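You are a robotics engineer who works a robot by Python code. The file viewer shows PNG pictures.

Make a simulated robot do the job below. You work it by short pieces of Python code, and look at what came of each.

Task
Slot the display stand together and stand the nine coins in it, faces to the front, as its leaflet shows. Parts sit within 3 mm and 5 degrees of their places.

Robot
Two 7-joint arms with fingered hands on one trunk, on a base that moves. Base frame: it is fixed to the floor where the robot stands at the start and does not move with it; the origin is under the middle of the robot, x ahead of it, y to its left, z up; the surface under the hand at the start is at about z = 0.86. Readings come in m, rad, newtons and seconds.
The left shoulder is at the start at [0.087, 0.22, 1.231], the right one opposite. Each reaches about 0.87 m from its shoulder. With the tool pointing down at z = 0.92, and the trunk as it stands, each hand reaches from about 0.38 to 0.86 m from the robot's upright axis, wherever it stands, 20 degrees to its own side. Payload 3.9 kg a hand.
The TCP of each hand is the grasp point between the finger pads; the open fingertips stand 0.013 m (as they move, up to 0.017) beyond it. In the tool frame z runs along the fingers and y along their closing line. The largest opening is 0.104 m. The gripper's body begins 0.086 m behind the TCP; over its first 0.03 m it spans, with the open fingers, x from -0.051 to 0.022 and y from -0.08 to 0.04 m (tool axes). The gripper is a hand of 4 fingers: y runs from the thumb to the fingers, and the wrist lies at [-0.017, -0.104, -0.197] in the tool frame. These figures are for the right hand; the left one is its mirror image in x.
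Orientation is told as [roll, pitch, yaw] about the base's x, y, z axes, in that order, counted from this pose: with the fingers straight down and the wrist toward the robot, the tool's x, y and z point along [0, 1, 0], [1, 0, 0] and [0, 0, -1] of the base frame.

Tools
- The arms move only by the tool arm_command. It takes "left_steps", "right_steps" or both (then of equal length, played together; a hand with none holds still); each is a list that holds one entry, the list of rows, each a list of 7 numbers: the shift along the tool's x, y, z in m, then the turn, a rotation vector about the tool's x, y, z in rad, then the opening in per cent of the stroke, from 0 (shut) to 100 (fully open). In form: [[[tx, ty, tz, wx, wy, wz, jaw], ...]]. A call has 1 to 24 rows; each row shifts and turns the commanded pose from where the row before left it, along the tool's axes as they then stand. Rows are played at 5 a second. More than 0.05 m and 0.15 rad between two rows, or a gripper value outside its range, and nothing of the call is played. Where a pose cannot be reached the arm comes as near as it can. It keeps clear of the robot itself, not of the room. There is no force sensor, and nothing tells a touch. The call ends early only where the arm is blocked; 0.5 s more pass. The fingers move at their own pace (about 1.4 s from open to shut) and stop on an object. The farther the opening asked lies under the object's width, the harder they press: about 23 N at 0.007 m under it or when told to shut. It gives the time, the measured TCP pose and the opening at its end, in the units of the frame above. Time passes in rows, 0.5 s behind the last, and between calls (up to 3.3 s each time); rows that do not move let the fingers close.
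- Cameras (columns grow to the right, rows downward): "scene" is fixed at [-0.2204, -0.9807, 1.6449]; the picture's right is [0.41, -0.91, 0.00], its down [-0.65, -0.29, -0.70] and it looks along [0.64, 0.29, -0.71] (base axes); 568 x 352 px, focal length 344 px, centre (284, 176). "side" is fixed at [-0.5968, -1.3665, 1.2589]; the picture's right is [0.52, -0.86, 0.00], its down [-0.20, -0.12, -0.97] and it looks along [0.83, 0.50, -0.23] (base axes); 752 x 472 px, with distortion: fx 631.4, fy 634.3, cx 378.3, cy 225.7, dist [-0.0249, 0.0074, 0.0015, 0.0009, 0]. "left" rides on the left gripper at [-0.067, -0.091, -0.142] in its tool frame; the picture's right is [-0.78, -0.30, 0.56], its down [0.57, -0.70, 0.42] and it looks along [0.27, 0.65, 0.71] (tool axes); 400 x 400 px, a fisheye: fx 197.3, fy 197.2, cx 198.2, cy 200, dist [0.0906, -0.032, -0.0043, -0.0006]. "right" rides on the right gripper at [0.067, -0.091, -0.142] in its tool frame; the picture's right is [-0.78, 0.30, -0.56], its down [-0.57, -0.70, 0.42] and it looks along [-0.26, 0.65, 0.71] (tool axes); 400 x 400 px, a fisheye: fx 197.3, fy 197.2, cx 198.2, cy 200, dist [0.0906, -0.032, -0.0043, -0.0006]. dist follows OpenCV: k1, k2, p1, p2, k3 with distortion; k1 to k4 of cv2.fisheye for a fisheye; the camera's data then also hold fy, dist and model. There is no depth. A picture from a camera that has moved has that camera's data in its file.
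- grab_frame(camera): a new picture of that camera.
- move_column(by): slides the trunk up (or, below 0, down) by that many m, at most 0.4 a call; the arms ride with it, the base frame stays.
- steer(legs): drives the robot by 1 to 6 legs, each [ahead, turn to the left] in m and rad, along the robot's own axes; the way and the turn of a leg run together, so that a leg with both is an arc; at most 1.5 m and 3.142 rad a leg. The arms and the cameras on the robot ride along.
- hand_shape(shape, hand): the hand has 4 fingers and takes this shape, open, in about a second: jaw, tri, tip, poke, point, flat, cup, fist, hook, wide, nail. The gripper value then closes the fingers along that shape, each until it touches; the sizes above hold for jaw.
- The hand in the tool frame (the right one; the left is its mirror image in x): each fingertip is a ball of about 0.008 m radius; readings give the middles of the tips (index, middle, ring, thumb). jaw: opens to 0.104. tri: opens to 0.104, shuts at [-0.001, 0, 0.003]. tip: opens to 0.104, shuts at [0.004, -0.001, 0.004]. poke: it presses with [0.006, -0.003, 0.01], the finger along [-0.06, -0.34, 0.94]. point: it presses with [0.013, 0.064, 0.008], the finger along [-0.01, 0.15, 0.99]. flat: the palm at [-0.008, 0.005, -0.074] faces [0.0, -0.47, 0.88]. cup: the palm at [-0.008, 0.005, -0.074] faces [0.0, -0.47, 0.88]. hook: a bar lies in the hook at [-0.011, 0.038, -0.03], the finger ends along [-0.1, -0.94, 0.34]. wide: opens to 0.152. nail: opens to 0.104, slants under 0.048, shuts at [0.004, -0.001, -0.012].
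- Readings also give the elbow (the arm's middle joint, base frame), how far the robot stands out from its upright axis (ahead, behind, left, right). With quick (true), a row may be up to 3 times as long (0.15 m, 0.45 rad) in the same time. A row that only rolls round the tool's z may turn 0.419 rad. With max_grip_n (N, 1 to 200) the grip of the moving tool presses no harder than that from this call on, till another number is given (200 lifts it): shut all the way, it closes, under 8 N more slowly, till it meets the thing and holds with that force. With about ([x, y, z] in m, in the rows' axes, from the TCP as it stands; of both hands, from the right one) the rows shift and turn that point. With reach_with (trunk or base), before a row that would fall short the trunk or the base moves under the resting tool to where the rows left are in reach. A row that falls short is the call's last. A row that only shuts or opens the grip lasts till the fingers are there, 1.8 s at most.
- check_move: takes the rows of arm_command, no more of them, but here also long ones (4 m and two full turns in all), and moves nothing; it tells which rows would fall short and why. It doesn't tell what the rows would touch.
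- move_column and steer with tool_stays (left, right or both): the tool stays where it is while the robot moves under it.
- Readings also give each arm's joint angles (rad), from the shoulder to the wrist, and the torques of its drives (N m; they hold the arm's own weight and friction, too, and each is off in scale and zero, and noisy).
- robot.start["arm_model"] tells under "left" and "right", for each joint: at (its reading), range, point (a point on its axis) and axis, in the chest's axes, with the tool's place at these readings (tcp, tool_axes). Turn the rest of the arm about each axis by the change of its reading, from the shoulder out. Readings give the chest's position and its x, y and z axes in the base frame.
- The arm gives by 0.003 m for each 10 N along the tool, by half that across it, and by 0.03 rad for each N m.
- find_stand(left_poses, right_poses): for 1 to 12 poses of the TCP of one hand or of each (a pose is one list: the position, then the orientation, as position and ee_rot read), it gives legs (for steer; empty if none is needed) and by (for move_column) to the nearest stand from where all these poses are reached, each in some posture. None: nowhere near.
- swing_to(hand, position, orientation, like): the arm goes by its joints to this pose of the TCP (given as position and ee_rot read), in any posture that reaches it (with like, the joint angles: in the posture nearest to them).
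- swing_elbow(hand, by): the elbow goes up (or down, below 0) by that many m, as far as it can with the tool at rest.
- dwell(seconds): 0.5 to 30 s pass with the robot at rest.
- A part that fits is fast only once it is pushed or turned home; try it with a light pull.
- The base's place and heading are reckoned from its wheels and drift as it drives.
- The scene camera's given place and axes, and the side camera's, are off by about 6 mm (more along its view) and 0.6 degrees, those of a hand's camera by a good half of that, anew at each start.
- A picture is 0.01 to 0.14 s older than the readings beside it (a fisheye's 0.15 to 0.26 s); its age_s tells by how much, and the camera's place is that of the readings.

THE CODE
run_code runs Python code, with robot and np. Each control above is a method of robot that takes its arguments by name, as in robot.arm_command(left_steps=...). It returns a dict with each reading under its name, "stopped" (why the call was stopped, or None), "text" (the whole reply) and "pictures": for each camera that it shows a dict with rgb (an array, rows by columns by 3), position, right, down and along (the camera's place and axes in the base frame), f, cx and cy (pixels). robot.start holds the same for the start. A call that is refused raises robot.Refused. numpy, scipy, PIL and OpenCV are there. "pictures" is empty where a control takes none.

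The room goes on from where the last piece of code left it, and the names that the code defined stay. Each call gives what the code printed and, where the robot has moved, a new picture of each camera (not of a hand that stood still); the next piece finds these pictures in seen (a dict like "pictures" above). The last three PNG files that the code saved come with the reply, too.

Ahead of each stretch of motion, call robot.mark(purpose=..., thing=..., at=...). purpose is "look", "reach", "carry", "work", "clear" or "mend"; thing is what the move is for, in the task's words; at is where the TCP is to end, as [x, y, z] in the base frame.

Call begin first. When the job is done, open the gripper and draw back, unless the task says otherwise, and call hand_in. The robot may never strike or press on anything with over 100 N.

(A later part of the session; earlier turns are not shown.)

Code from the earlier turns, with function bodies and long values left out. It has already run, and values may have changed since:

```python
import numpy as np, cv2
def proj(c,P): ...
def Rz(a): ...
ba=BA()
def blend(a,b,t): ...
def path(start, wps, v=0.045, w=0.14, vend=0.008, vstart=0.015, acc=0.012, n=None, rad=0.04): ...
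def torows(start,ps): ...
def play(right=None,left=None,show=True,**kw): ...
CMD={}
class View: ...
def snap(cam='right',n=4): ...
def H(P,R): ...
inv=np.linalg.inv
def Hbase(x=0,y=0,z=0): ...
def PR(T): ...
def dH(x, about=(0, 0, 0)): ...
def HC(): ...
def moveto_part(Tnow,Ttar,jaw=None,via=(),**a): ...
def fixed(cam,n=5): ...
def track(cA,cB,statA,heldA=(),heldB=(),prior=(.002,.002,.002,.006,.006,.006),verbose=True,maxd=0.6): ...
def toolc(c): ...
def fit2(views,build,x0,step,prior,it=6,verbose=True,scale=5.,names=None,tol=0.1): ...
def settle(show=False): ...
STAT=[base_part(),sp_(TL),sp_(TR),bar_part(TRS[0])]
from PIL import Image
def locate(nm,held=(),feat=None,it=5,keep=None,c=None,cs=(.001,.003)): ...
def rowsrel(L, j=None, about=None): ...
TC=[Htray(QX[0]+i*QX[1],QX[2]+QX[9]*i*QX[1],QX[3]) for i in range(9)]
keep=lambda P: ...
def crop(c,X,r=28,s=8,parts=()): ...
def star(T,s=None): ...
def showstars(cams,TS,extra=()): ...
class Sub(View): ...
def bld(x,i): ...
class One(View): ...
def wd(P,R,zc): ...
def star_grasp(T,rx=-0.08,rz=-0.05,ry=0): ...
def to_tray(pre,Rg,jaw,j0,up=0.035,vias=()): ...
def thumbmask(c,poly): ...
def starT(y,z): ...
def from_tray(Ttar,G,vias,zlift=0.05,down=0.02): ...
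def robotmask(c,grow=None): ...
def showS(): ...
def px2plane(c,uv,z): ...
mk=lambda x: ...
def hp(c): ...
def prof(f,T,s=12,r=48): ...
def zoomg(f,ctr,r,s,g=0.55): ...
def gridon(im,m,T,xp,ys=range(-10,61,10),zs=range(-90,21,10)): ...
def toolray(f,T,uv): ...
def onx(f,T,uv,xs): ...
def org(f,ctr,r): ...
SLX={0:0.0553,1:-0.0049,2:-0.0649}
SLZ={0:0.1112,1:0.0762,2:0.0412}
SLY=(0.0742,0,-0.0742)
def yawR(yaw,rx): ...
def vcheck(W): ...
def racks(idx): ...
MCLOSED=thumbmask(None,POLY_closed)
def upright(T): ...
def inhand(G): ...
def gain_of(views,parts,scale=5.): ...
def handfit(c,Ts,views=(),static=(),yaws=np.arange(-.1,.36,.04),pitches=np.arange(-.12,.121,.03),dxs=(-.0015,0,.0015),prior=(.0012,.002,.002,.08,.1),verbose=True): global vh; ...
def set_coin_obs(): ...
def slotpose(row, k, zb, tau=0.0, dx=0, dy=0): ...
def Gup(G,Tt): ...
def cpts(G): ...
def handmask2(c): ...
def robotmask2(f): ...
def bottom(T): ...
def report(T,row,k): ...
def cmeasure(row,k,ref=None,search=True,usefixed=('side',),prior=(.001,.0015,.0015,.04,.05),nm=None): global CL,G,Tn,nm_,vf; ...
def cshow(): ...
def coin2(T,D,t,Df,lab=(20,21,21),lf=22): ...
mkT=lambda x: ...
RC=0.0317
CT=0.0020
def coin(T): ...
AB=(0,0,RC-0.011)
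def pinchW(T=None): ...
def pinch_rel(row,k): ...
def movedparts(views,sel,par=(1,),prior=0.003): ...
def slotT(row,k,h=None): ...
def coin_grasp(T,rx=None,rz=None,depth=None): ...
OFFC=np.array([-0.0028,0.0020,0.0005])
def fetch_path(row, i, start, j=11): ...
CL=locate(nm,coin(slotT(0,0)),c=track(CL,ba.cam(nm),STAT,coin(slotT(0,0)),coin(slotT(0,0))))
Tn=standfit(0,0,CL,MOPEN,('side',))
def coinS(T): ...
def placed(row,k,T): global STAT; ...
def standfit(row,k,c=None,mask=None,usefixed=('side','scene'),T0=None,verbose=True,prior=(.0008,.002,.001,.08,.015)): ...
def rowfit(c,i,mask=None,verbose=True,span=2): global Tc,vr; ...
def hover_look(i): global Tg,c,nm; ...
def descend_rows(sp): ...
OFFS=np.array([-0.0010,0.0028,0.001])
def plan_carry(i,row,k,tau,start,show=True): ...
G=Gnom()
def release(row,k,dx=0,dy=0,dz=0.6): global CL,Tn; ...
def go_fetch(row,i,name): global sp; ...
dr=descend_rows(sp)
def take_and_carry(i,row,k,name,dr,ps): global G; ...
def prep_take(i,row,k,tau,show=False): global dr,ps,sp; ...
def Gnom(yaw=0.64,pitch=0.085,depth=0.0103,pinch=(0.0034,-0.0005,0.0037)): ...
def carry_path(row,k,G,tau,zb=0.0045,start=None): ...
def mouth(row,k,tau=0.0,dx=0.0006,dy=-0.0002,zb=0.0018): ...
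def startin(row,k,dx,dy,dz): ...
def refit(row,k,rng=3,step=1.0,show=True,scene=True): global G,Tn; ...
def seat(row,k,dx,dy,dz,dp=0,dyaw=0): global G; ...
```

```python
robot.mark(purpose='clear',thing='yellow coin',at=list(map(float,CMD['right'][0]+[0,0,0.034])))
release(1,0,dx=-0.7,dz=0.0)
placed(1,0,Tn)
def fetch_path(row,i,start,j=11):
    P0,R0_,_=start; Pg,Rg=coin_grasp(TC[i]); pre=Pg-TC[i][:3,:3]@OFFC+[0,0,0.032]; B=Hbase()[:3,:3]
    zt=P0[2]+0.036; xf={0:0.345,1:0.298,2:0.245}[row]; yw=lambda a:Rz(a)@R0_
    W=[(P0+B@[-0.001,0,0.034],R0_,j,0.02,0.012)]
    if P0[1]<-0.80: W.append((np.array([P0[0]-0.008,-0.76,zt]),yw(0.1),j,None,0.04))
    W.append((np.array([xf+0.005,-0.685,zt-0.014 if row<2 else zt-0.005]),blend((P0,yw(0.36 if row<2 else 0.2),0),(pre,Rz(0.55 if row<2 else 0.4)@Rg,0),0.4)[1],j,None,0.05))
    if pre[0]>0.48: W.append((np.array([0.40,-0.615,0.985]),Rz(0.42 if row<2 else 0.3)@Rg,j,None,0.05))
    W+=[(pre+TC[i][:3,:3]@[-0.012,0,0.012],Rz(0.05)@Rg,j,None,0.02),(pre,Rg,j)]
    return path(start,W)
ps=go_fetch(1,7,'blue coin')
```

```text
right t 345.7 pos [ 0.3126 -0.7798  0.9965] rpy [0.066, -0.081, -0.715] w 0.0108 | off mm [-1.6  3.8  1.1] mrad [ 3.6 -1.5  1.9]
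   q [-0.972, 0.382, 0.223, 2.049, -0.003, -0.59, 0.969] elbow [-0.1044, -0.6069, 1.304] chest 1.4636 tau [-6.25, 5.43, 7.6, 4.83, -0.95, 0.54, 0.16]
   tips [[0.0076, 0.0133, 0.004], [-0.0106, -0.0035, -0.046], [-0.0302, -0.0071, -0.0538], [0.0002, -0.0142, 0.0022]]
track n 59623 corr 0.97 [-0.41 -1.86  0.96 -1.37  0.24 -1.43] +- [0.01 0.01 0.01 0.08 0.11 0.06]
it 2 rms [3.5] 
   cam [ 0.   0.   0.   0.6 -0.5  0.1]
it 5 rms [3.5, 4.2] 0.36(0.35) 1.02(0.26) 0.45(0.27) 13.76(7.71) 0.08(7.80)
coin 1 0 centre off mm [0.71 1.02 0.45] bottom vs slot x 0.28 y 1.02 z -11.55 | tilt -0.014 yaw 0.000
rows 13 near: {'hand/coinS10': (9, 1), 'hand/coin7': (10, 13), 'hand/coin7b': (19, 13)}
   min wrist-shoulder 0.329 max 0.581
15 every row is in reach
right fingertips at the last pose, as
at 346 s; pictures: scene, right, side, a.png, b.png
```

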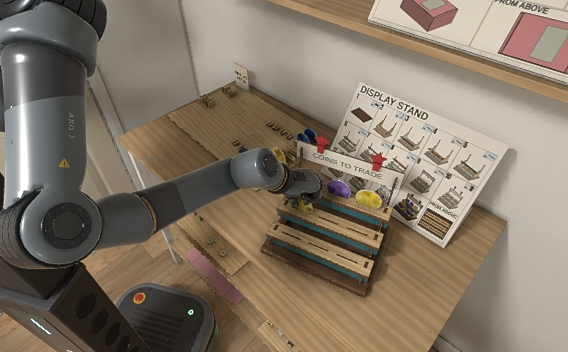

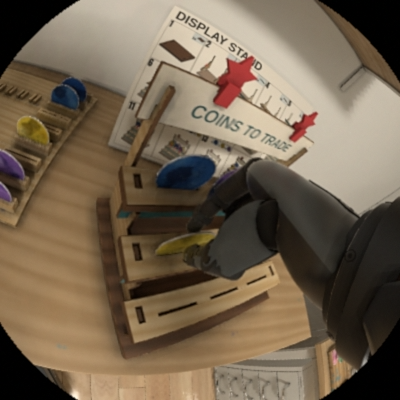

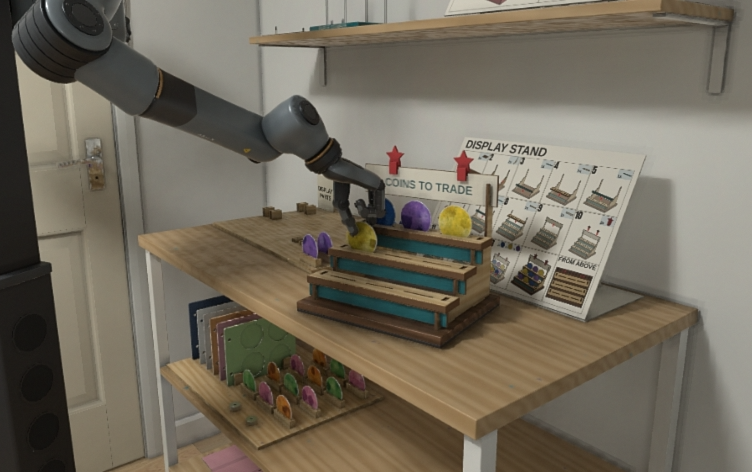

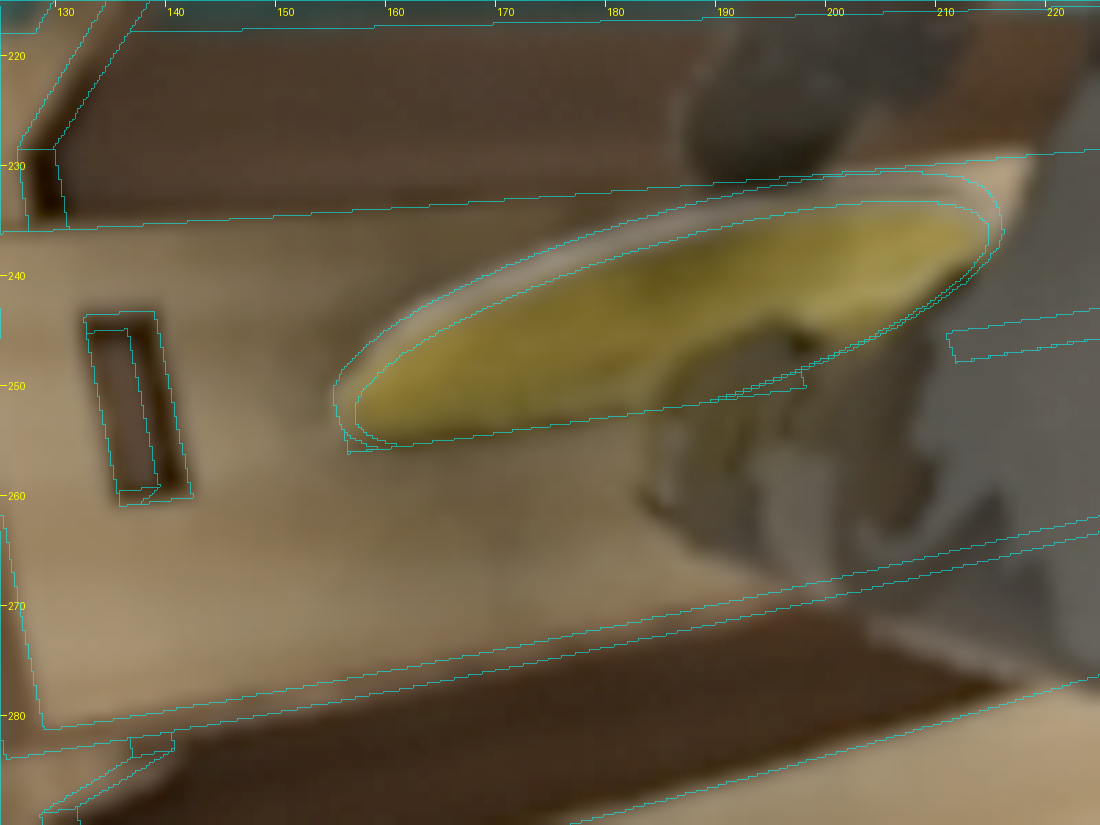

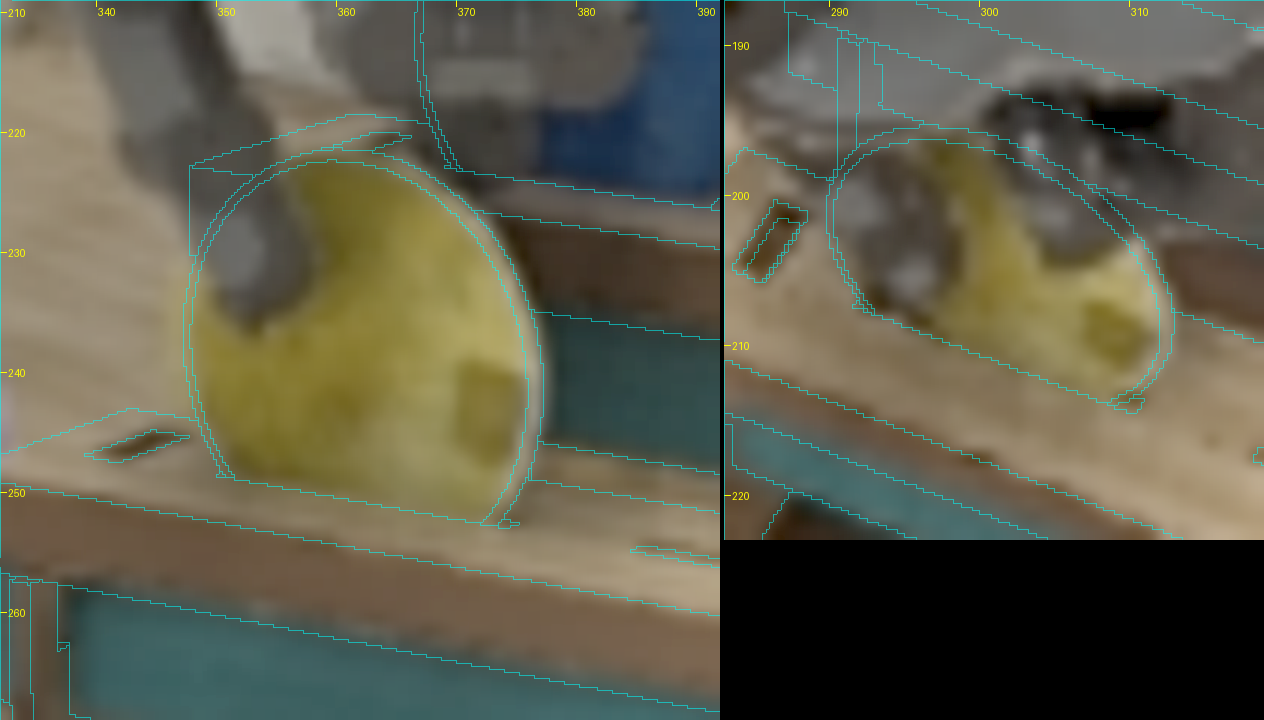

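```python
robot.mark(purpose='reach',thing='blue coin',at=list(map(float,coin_grasp(TC[7])[0])))
r=play(right=ps); settle()
prep_take(7,1,1,0.0)
```

```text
right t 349.7 pos [ 0.6729 -0.675   0.9555] rpy [0.037, -0.066, -0.961] w 0.0109 | off mm [-1.3  5.3  1. ] mrad [-3.   0.7 -1.8]
   q [0.288, 0.286, 0.059, 1.035, -0.403, -1.002, 1.281] elbow [0.2499, -0.548, 1.2068] chest 1.4656 tau [15.98, 7.61, 3.19, 5.91, -1.17, 0.29, 0.16]
   tips [[0.0076, 0.0133, 0.004], [-0.0106, -0.0035, -0.046], [-0.0302, -0.0071, -0.0538], [0.0002, -0.0142, 0.0022]]
coarse [-1. -2.  0.]
it 6 rms [2.7] -0.41(0.04) 1.51(0.19) 0.22(0.30) 5.10(2.15) 0.32(0.30) 12.04(6.24)
pinch in coin: seen [-0.9  1.4 52.5] cmd [ 4.1 -1.8 52.5]  want z 21.2
rows 16 near: {'part/coin6': (13, 2), 'part/coin3': (16, 4), 'part/shelf2': (4, 16), 'part/step2L': (17, 11), 'part/coinS10': (11, 11), 'hand/coinS10': (14, 12)}
   min wrist-shoulder 0.327 max 0.561
19 every row is in reach
right fingertips at the last pose, as now bent (base frame): [[0.325, -0.859,
at 350 s; pictures: scene, right, side, a.png
```

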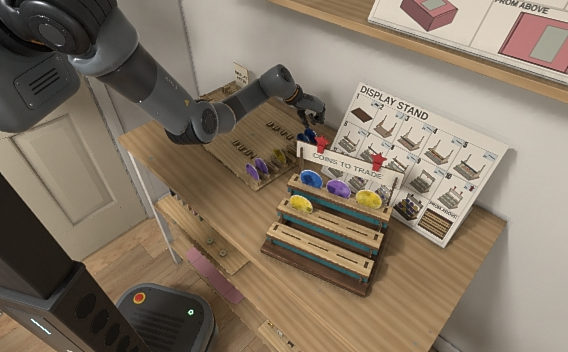

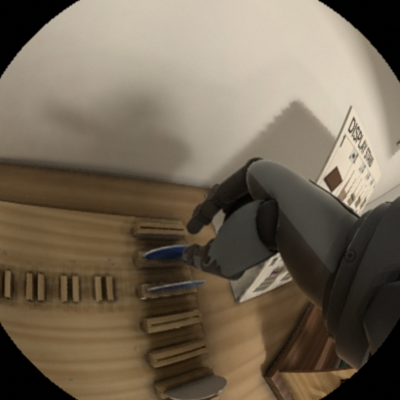

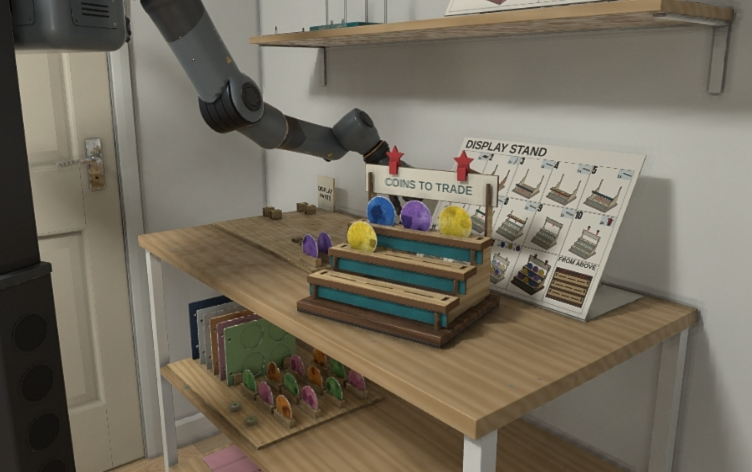

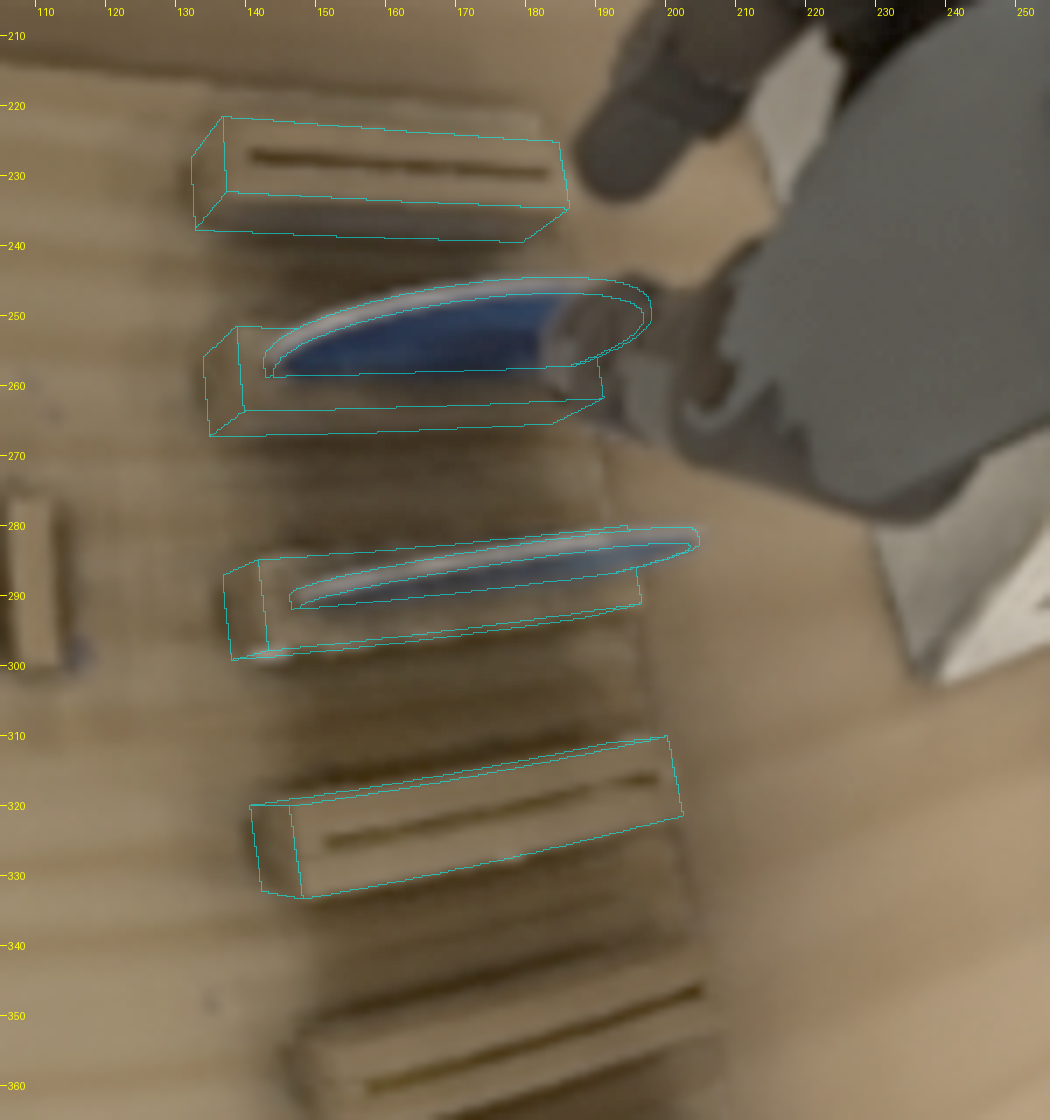

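```python
def carry_path(row,k,G,tau,zb=0.0045,start=None):
    start=start or CMD['right']; P0,R0_,j=start; Tt=H(-OFFS,np.eye(3))@slotpose(row,k,zb,tau)@inv(G); Ph,Rh=PR(Tt); B=Hbase()[:3,:3]
    zt=Ph[2]+0.014; xf={0:0.345,1:0.298,2:0.245}[row]-(0.014 if k else 0); yw=lambda a:Rz(a)@Rh
    W=[(P0+[0,0,0.03],R0_,j,0.016,0.0),(np.r_[P0[:2],0.998],R0_,j,0.03,0.022)]
    if P0[0]>0.47: W.append((np.array([0.40,-0.615,1.003]),blend((P0,R0_,0),(Ph,yw(0.33),0),0.8)[1],j,None,0.06))
    W.append((np.array([xf,-0.685,zt-0.010 if row==1 else zt+0.002]),yw(0.34 if row==1 else 0.22),j,None,0.05))
    if k==0: W.append((Ph+B@[-0.010,0.020,0.013],yw(0.08),j,None,0.03))
    else:
        W.append((Ph+B@[-0.032,SLY[0]-SLY[k],0.016],yw(0.10),j,None,0.04)); W.append((Ph+B@[-0.024,0.006,0.013],yw(0.02),j,None,0.015))
    W.append((Ph,Rh,j,0.012))
    return path(start,W)
st=(dr[-1][0],dr[-1][1],0); ps=plan_carry(7,1,1,0.0,st,show=False)
t=robot.check_move(right_steps=[torows(CMD['right'],dr+ps)])['text']; assert t.startswith('every')
take_and_carry(7,1,1,'blue coin',dr,ps)
```

```text
rows 16 near: {'part/coin6': (13, 2), 'part/coin3': (16, 4), 'part/shelf2': (4, 16), 'part/step2L': (18, 11), 'hand/coinS10': (19, 13), 'part/coinS10': (13, 16)}
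   min wrist-shoulder 0.324 max 0.559
right t 352.1 pos [ 0.672  -0.6779  0.9233] rpy [0.037, -0.065, -0.958] w 0.0003 | off mm [-2.5  4.   0.1] mrad [-2.2  1.2  1.2]
   q [0.325, 0.293, 0.04, 0.885, -0.429, -0.902, 1.351] elbow [0.2578, -0.5506, 1.2134] chest 1.4656 tau [17.12, 7.51, 2.6, 5.59, -1.15, 0.34, 0.16]
   tips [[0.0069, 0.0057, 0.0044], [-0.0099, -0.004, -0.0468], [-0.0298, -0.0062, -0.0563], [0.0005, -0.0071, 0.0024]]
right t 356.4 pos [ 0.3093 -0.8575  1.0154] rpy [0.051, -0.065, -0.69] w 0.0 | off mm [-1.9  1.8  0.4] mrad [2.1 2.3 5. ]
   q [-0.96, 0.517, 0.382, 1.953, 0.354, -0.571, 0.737] elbow [-0.0868, -0.6468, 1.3198] chest 1.4654 tau [-5.89, 7.32, 9.75, 4.07, -0.85, 0.68, 0.17]
   tips [[0.0069, 0.0038, 0.0041], [-0.0112, -0.0018, -0.0567], [-0.0306, -0.0046, -0.0635], [-0.0005, -0.0053, 0.0021]]
it 5 rms [3.8] 
   cam [-0.4 -1.9  0.2  0.4  1.9  3.2]
pred bottom vs slot x -0.47 y 0.43 z 4.92 | tilt 0.003 yaw 0.004
coarse [ 1.  0.  0. 40. 80.]
it 4 rms [3.2, 3.9] 0.52(0.14) -1.05(0.17) 0.61(0.16) 1.05(4.77) 74.35(7.34)
bottom vs slot x -0.00 y -0.61 z 5.53 | tilt 0.002 yaw 0.078
normal in tool [0.653 0.753 0.086] yaw 0.715 pitch 0.086 pinch in coin [-0.8  1.9 21.4]
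at 357 s; pictures: scene, right, side, a.png, b.png
```

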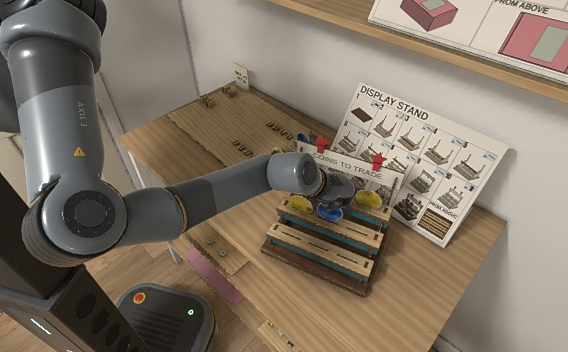

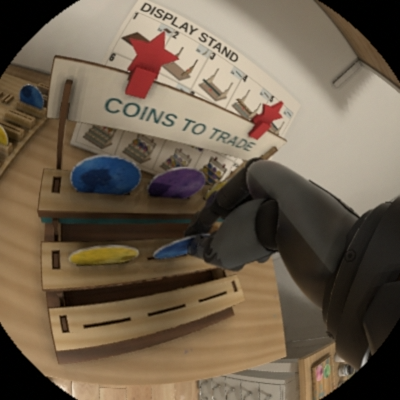

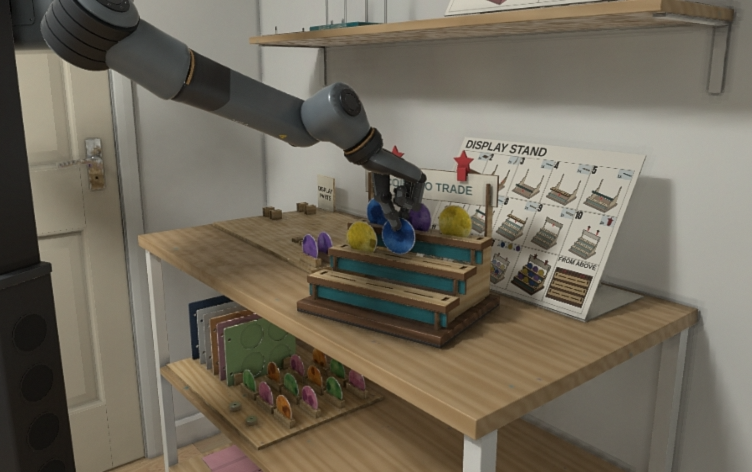

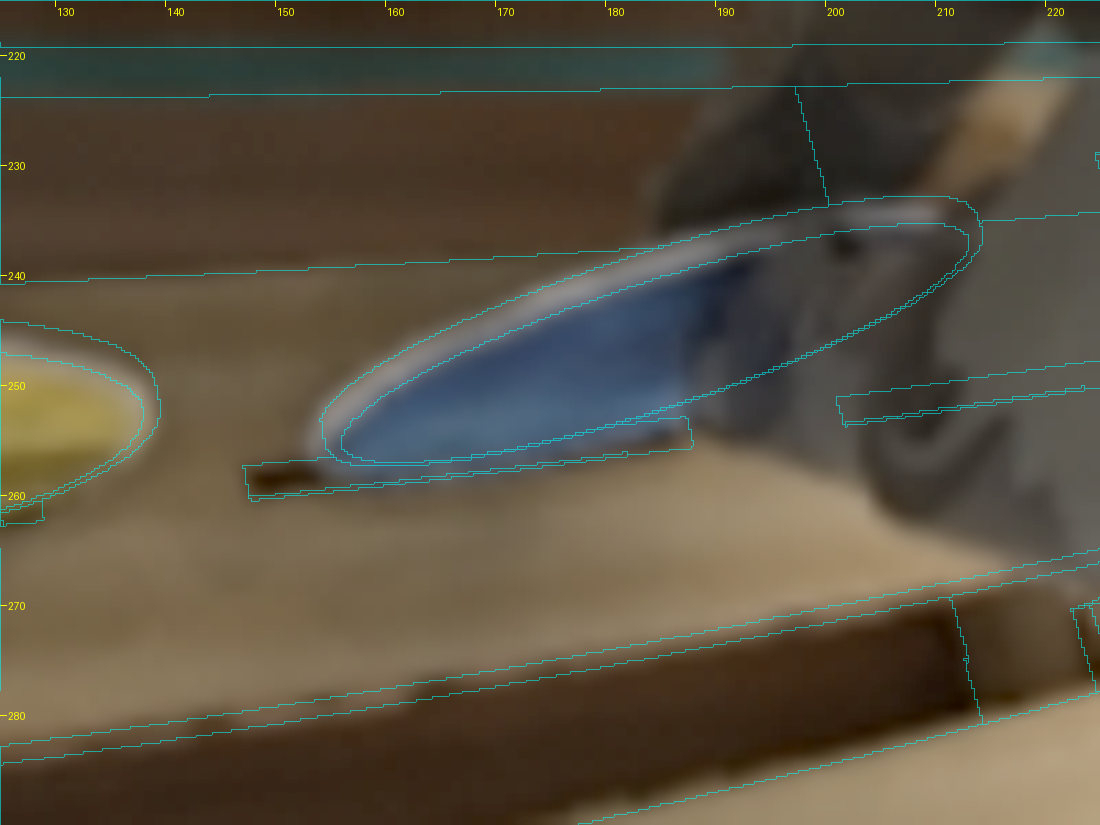

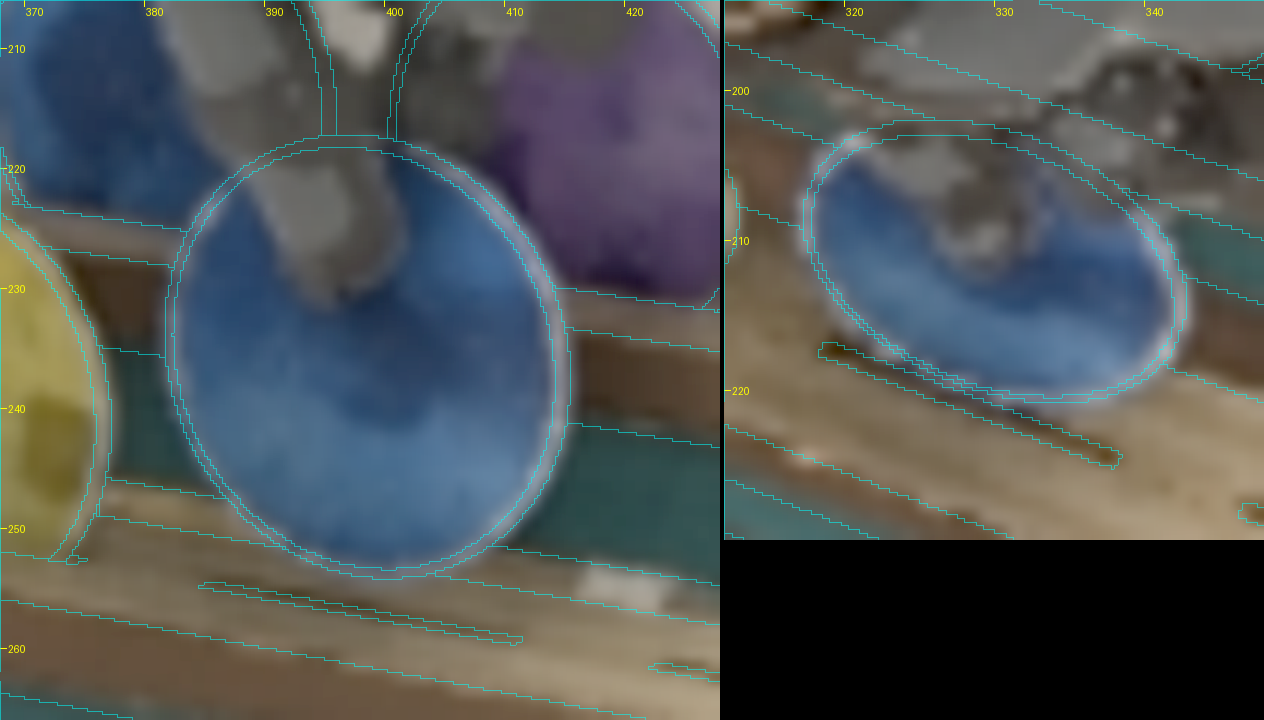

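```python
def freefit(row,k,pitches=np.arange(-.06,.081,.02),yaws=(-.04,0,.04),prior=(.001,.0015,.0015,.05,.05),scene=True):
    global Tn,G
    V=[View(CL,[],mask=MCLOSED)]+[View(f,[],mask=robotmask2(f),w=w) for f,w in((fixed('side'),1),(fixed('scene'),0.6))[:2 if scene else 1]]
    T0=Tn.copy(); mkT=lambda x:T0@dH([x[0],x[1],x[2],0,x[3],x[4]],AB)
    b=max((gain_of(V,coin(mkT([dx,0,0,p,y]))),dx,p,y) for p in pitches for y in yaws for dx in(-.0007,0,.0007)); print('coarse',np.round(np.array(b[1:])*1e3,1))
    x,sd=fit2(V,lambda x:coin(mkT(x)),np.array([b[1],0,0,b[2],b[3]]),[.0004]*3+[.006]*2,prior,it=8)
    Tn=upright(mkT(x)); G=inv(toolc(CL))@Tn; report(Tn,row,k); inhand(G)
freefit(1,1); cshow()
```

```text
coarse [0. 0. 0.]
it 3 rms [3.4, 4.5, 4.9] -0.16(0.15) -0.19(0.15) 0.07(0.18) 6.38(4.85) -8.73(6.92)
bottom vs slot x -0.48 y -0.84 z 5.60 | tilt -0.005 yaw 0.069
normal in tool [0.646 0.758 0.092] yaw 0.706 pitch 0.092 pinch in coin [-0.6  2.1 21.3]
at 357 s; pictures: a.png, b.png
```

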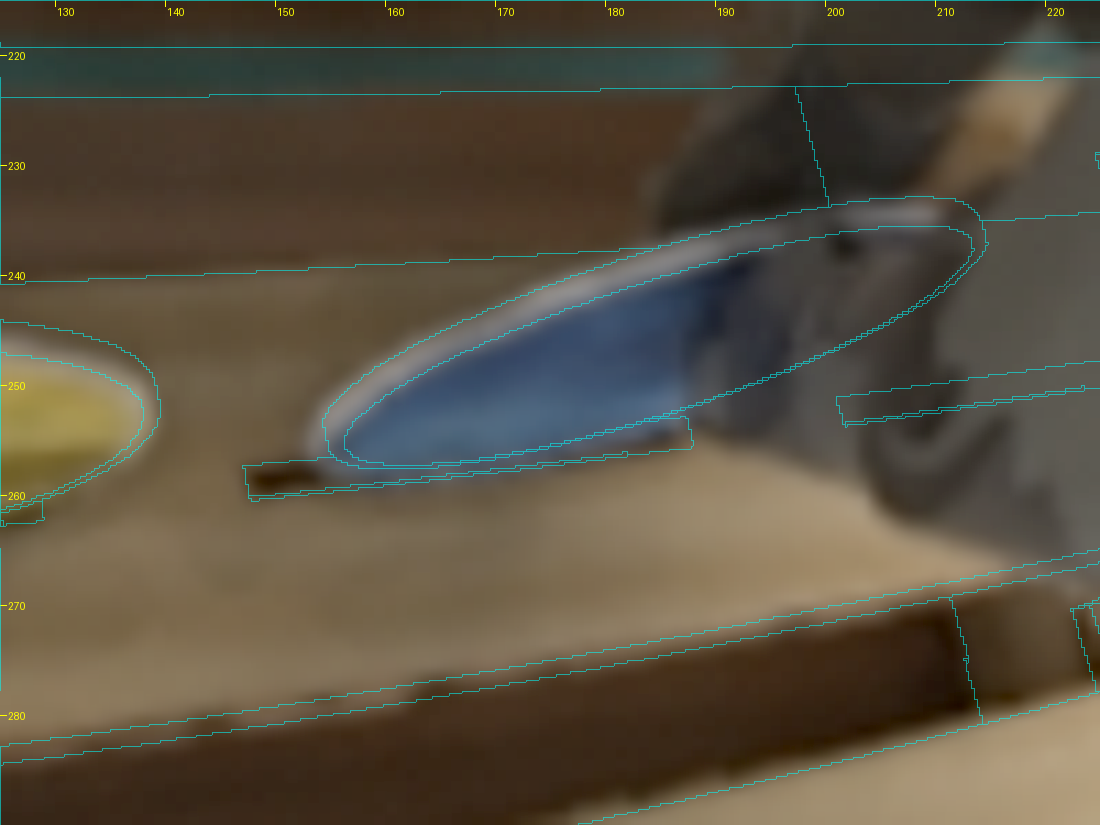

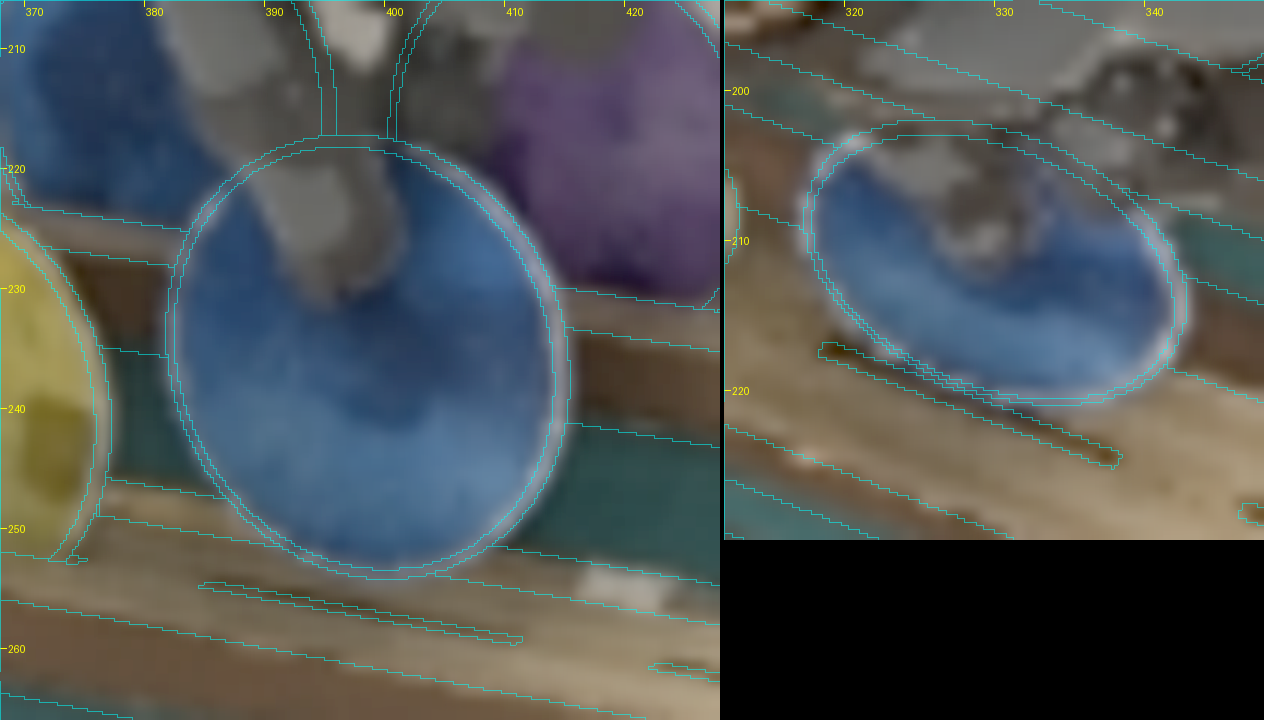

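```python
def strip(c,row,k,T=None,s=20):
    ys=np.arange(40,-40,-1/s*1.25); xs=np.arange(12,-8,-1/s)
    Y,X=np.meshgrid(ys,xs); P=np.stack([SLX[row]+X*1e-3,SLY[k]+Y*1e-3,SLZ[row]+0*X,1+0*X],-1).reshape(-1,4)@Hbase().T
    uv=proj(c,P[:,:3]).reshape(*X.shape,2).astype(np.float32)-.5
    im=cv2.remap(c['rgb'].astype(np.float32),uv[...,0],uv[...,1],cv2.INTER_CUBIC); L=im@[.3,.59,.11]
    a=np.clip(im*1.5,0,255).astype(np.uint8).copy(); b=np.repeat(np.clip((L-15)*2.2,0,255)[...,None],3,-1).astype(np.uint8).copy()
    for g in(a,b):
        for x in range(-6,12,2):
            r_=int((12-x)*s); [cv2.line(g,(u,r_),(u+(14 if x else 40),r_),(255,0,0) if x==0 else (0,255,255),1) for u in range(0,g.shape[1],160)]; cv2.putText(g,str(x),(2,r_),0,0.5,(255,255,0),1)
        if T is not None:
            an=np.linspace(0,6.283,400); Q=(np.c_[-CT/2+0*an,RC*np.cos(an),RC*np.sin(an),1+0*an]@T.T)[:,:3]; o=c['position']; zt=(Hbase()@[0,0,SLZ[row],1])[2]
            Q=o+(Q-o)*((zt-o[2])/(Q[:,2]-o[2]))[:,None]; q=(np.c_[Q,np.ones(len(Q))]@inv(Hbase()).T)[:,:2]-[SLX[row],SLY[k]]
            for p in q[::3]: cv2.circle(g,(int((40-p[1]*1e3)*s/1.25),int((12-p[0]*1e3)*s)),1,(0,255,0),-1)
    Image.fromarray(np.vstack([a,b])).save('c.png'); return xs,ys,im
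xs,ys,im=strip(CL,1,1,Tn)
```

```text
at 357 s; pictures: c.png
```

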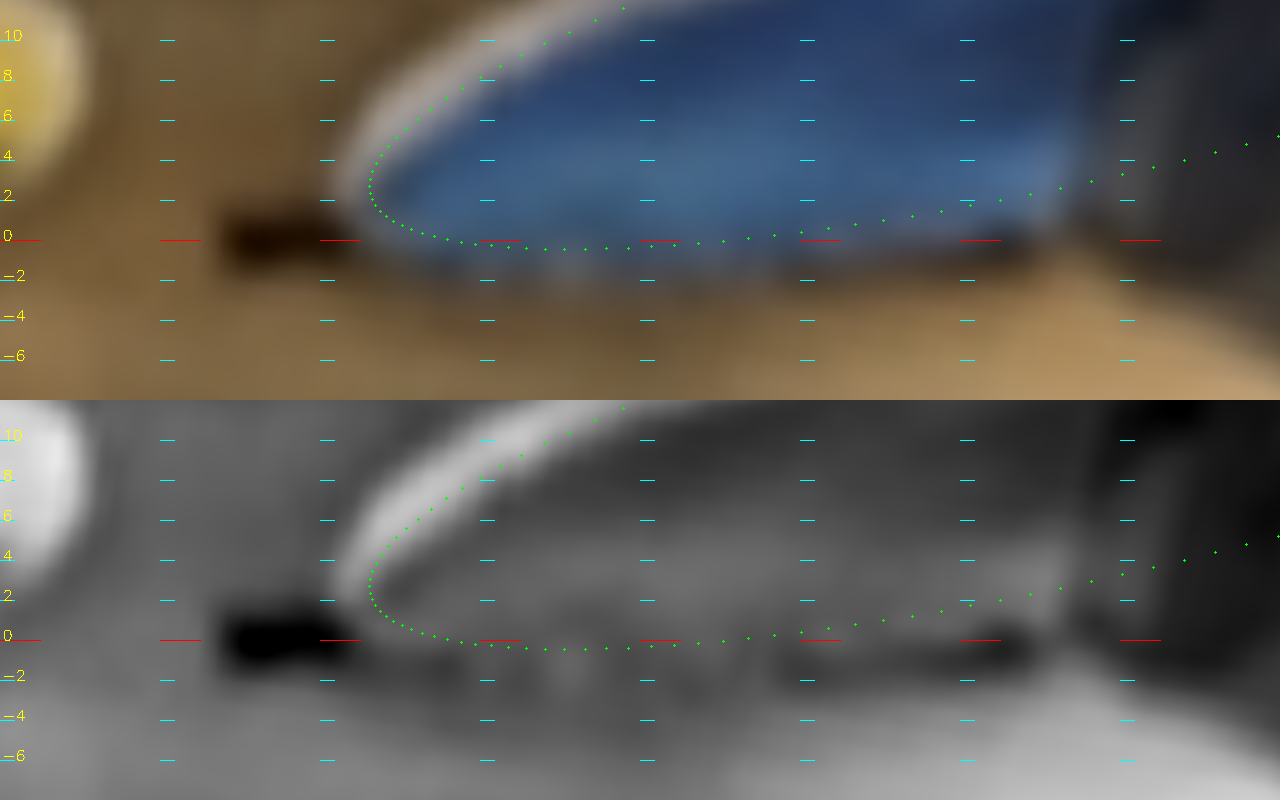

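```python
from scipy.ndimage import gaussian_filter
def edgefit(c,row,k,T,verbose=True,w=3.2):
    s=8; ys=np.arange(30,-26,-1/s); xs=np.arange(10,-8,-1/s); Y,X=np.meshgrid(ys,xs)
    P=np.stack([SLX[row]+X*1e-3,SLY[k]+Y*1e-3,SLZ[row]+0*X,1+0*X],-1).reshape(-1,4)@Hbase().T
    uv=proj(c,P[:,:3]).reshape(*X.shape,2).astype(np.float32)-.5
    L=cv2.remap(c['rgb'].astype(np.float32),uv[...,0],uv[...,1],cv2.INTER_CUBIC)@[.3,.59,.11]
    an=np.linspace(0,6.283,720); Q=(np.c_[-CT/2+0*an,(RC+.0006)*np.cos(an),(RC+.0006)*np.sin(an),1+0*an]@T.T)[:,:3]; o=c['position']; zt=(Hbase()@[0,0,SLZ[row],1])[2]
    Q=o+(Q-o)*((zt-o[2])/(Q[:,2]-o[2]))[:,None]; q=((np.c_[Q,np.ones(len(Q))]@inv(Hbase()).T)[:,:2]-[SLX[row],SLY[k]])*1e3
    e=np.array([q[np.abs(q[:,1]-y)<0.6,0].min() if (np.abs(q[:,1]-y)<0.6).any() else 99 for y in ys])
    at=lambda x:np.array([np.interp(-xx,-xs,L[:,j]) for j,xx in enumerate(x)])
    sm=lambda a:gaussian_filter(a,2*s); ok=(ys<15)&(ys>-21); out=[]
    Lw=sm(at(-4.6+0*ys)); dark=L[np.abs(xs)<0.4][:,(ys>20.5)&(ys<24.5)].mean(0).min()
    for d in np.arange(-3,3.01,.1):
        ee=np.minimum(e+d,8); Lc=sm(at(np.minimum(ee+2.8,9.5))); cm=np.clip((X-ee)*s+.5,0,1); sl=np.clip((w/2-np.abs(X))*s+.5,0,1)
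        M=gaussian_filter(cm*Lc+(1-cm)*(sl*dark*0.8+(1-sl)*Lw),0.95*s); sel=(X<2.5)&(X>-4.2)&ok[None]
        out.append((np.sqrt(((M-L)[sel]**2).mean()),d))
    rms,d=min(out); B=bottom(T)[0]; x=(B[0]-SLX[row])*1e3+d
    if verbose: print('edge: shift %.1f rms %.1f (%s) -> bottom x %.2f'%(d,rms,np.round([a for a,b in out if abs(abs(b-d)-0.5)<.01],1),x))
    return d
d=edgefit(CL,1,1,Tn)
```

```text
edge: shift -1.2 rms 5.4 ([5.8 6.6]) -> bottom x -1.68
at 357 s; pictures: none, as the robot has not moved
```

```python
def apply_edge(row,k,d):
    global Tn,G
    Tn=upright(Tn@dH([0,0,0,0,-d*1e-3/0.0527,0],AB)); G=inv(toolc(CL))@Tn; report(Tn,row,k)
apply_edge(1,1,d)
def mouth(row,k,tau=0.0,dx=0.0003,dy=-0.0005,zb=0.0020):
    global CL,Tn,nm_
    ps=moveto_part(Tn,slotpose(row,k,zb,tau,dx=dx,dy=dy),n=2)
    r=play(right=ps); settle(); G0=G.copy()
    nm_=nm=snap(); c=ba.cam(nm); c=track(CL,c,STAT,coin(toolc(CL)@G),coin(toolc(c)@G)); CL=locate(nm,coin(toolc(c)@G),c=c); Tn=upright(toolc(CL)@G)
    report(Tn,row,k); d=edgefit(CL,row,k,Tn); cshow(); strip(CL,row,k,Tn); return d
d=mouth(1,1)
```

```text
bottom vs slot x -1.67 y -0.92 z 5.62 | tilt -0.027 yaw 0.069
right t 357.6 pos [ 0.3103 -0.8552  1.0126] rpy [0.067, -0.083, -0.766] w 0.0 | off mm [-1.1  3.8  1.2] mrad [ 2.8  5.5 -0.5]
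   q [-0.916, 0.436, 0.393, 1.951, 0.272, -0.602, 0.782] elbow [-0.0848, -0.6281, 1.3028] chest 1.4654 tau [-5.56, 6.81, 9.44, 4.28, -1.01, 0.67, 0.2]
   tips [[0.0071, 0.0048, 0.0043], [-0.0112, -0.0018, -0.0567], [-0.0306, -0.0046, -0.0635], [-0.001, -0.0072, 0.0022]]
track n 69302 corr 0.94 [ 0.26 -0.83  0.41  0.77  1.85  1.53] +- [0.01 0.01 0.01 0.06 0.1  0.06]
it 3 rms [3.5] 
   cam [ 0.2 -0.1  0.1 -2.2 -0.6 -1.5]
bottom vs slot x 0.84 y -0.46 z 1.90 | tilt -0.006 yaw -0.005
edge: shift -0.8 rms 6.3 ([8.5 8.7]) -> bottom x 0.04
at 358 s; pictures: scene, right, side, a.png, b.png, c.png
```

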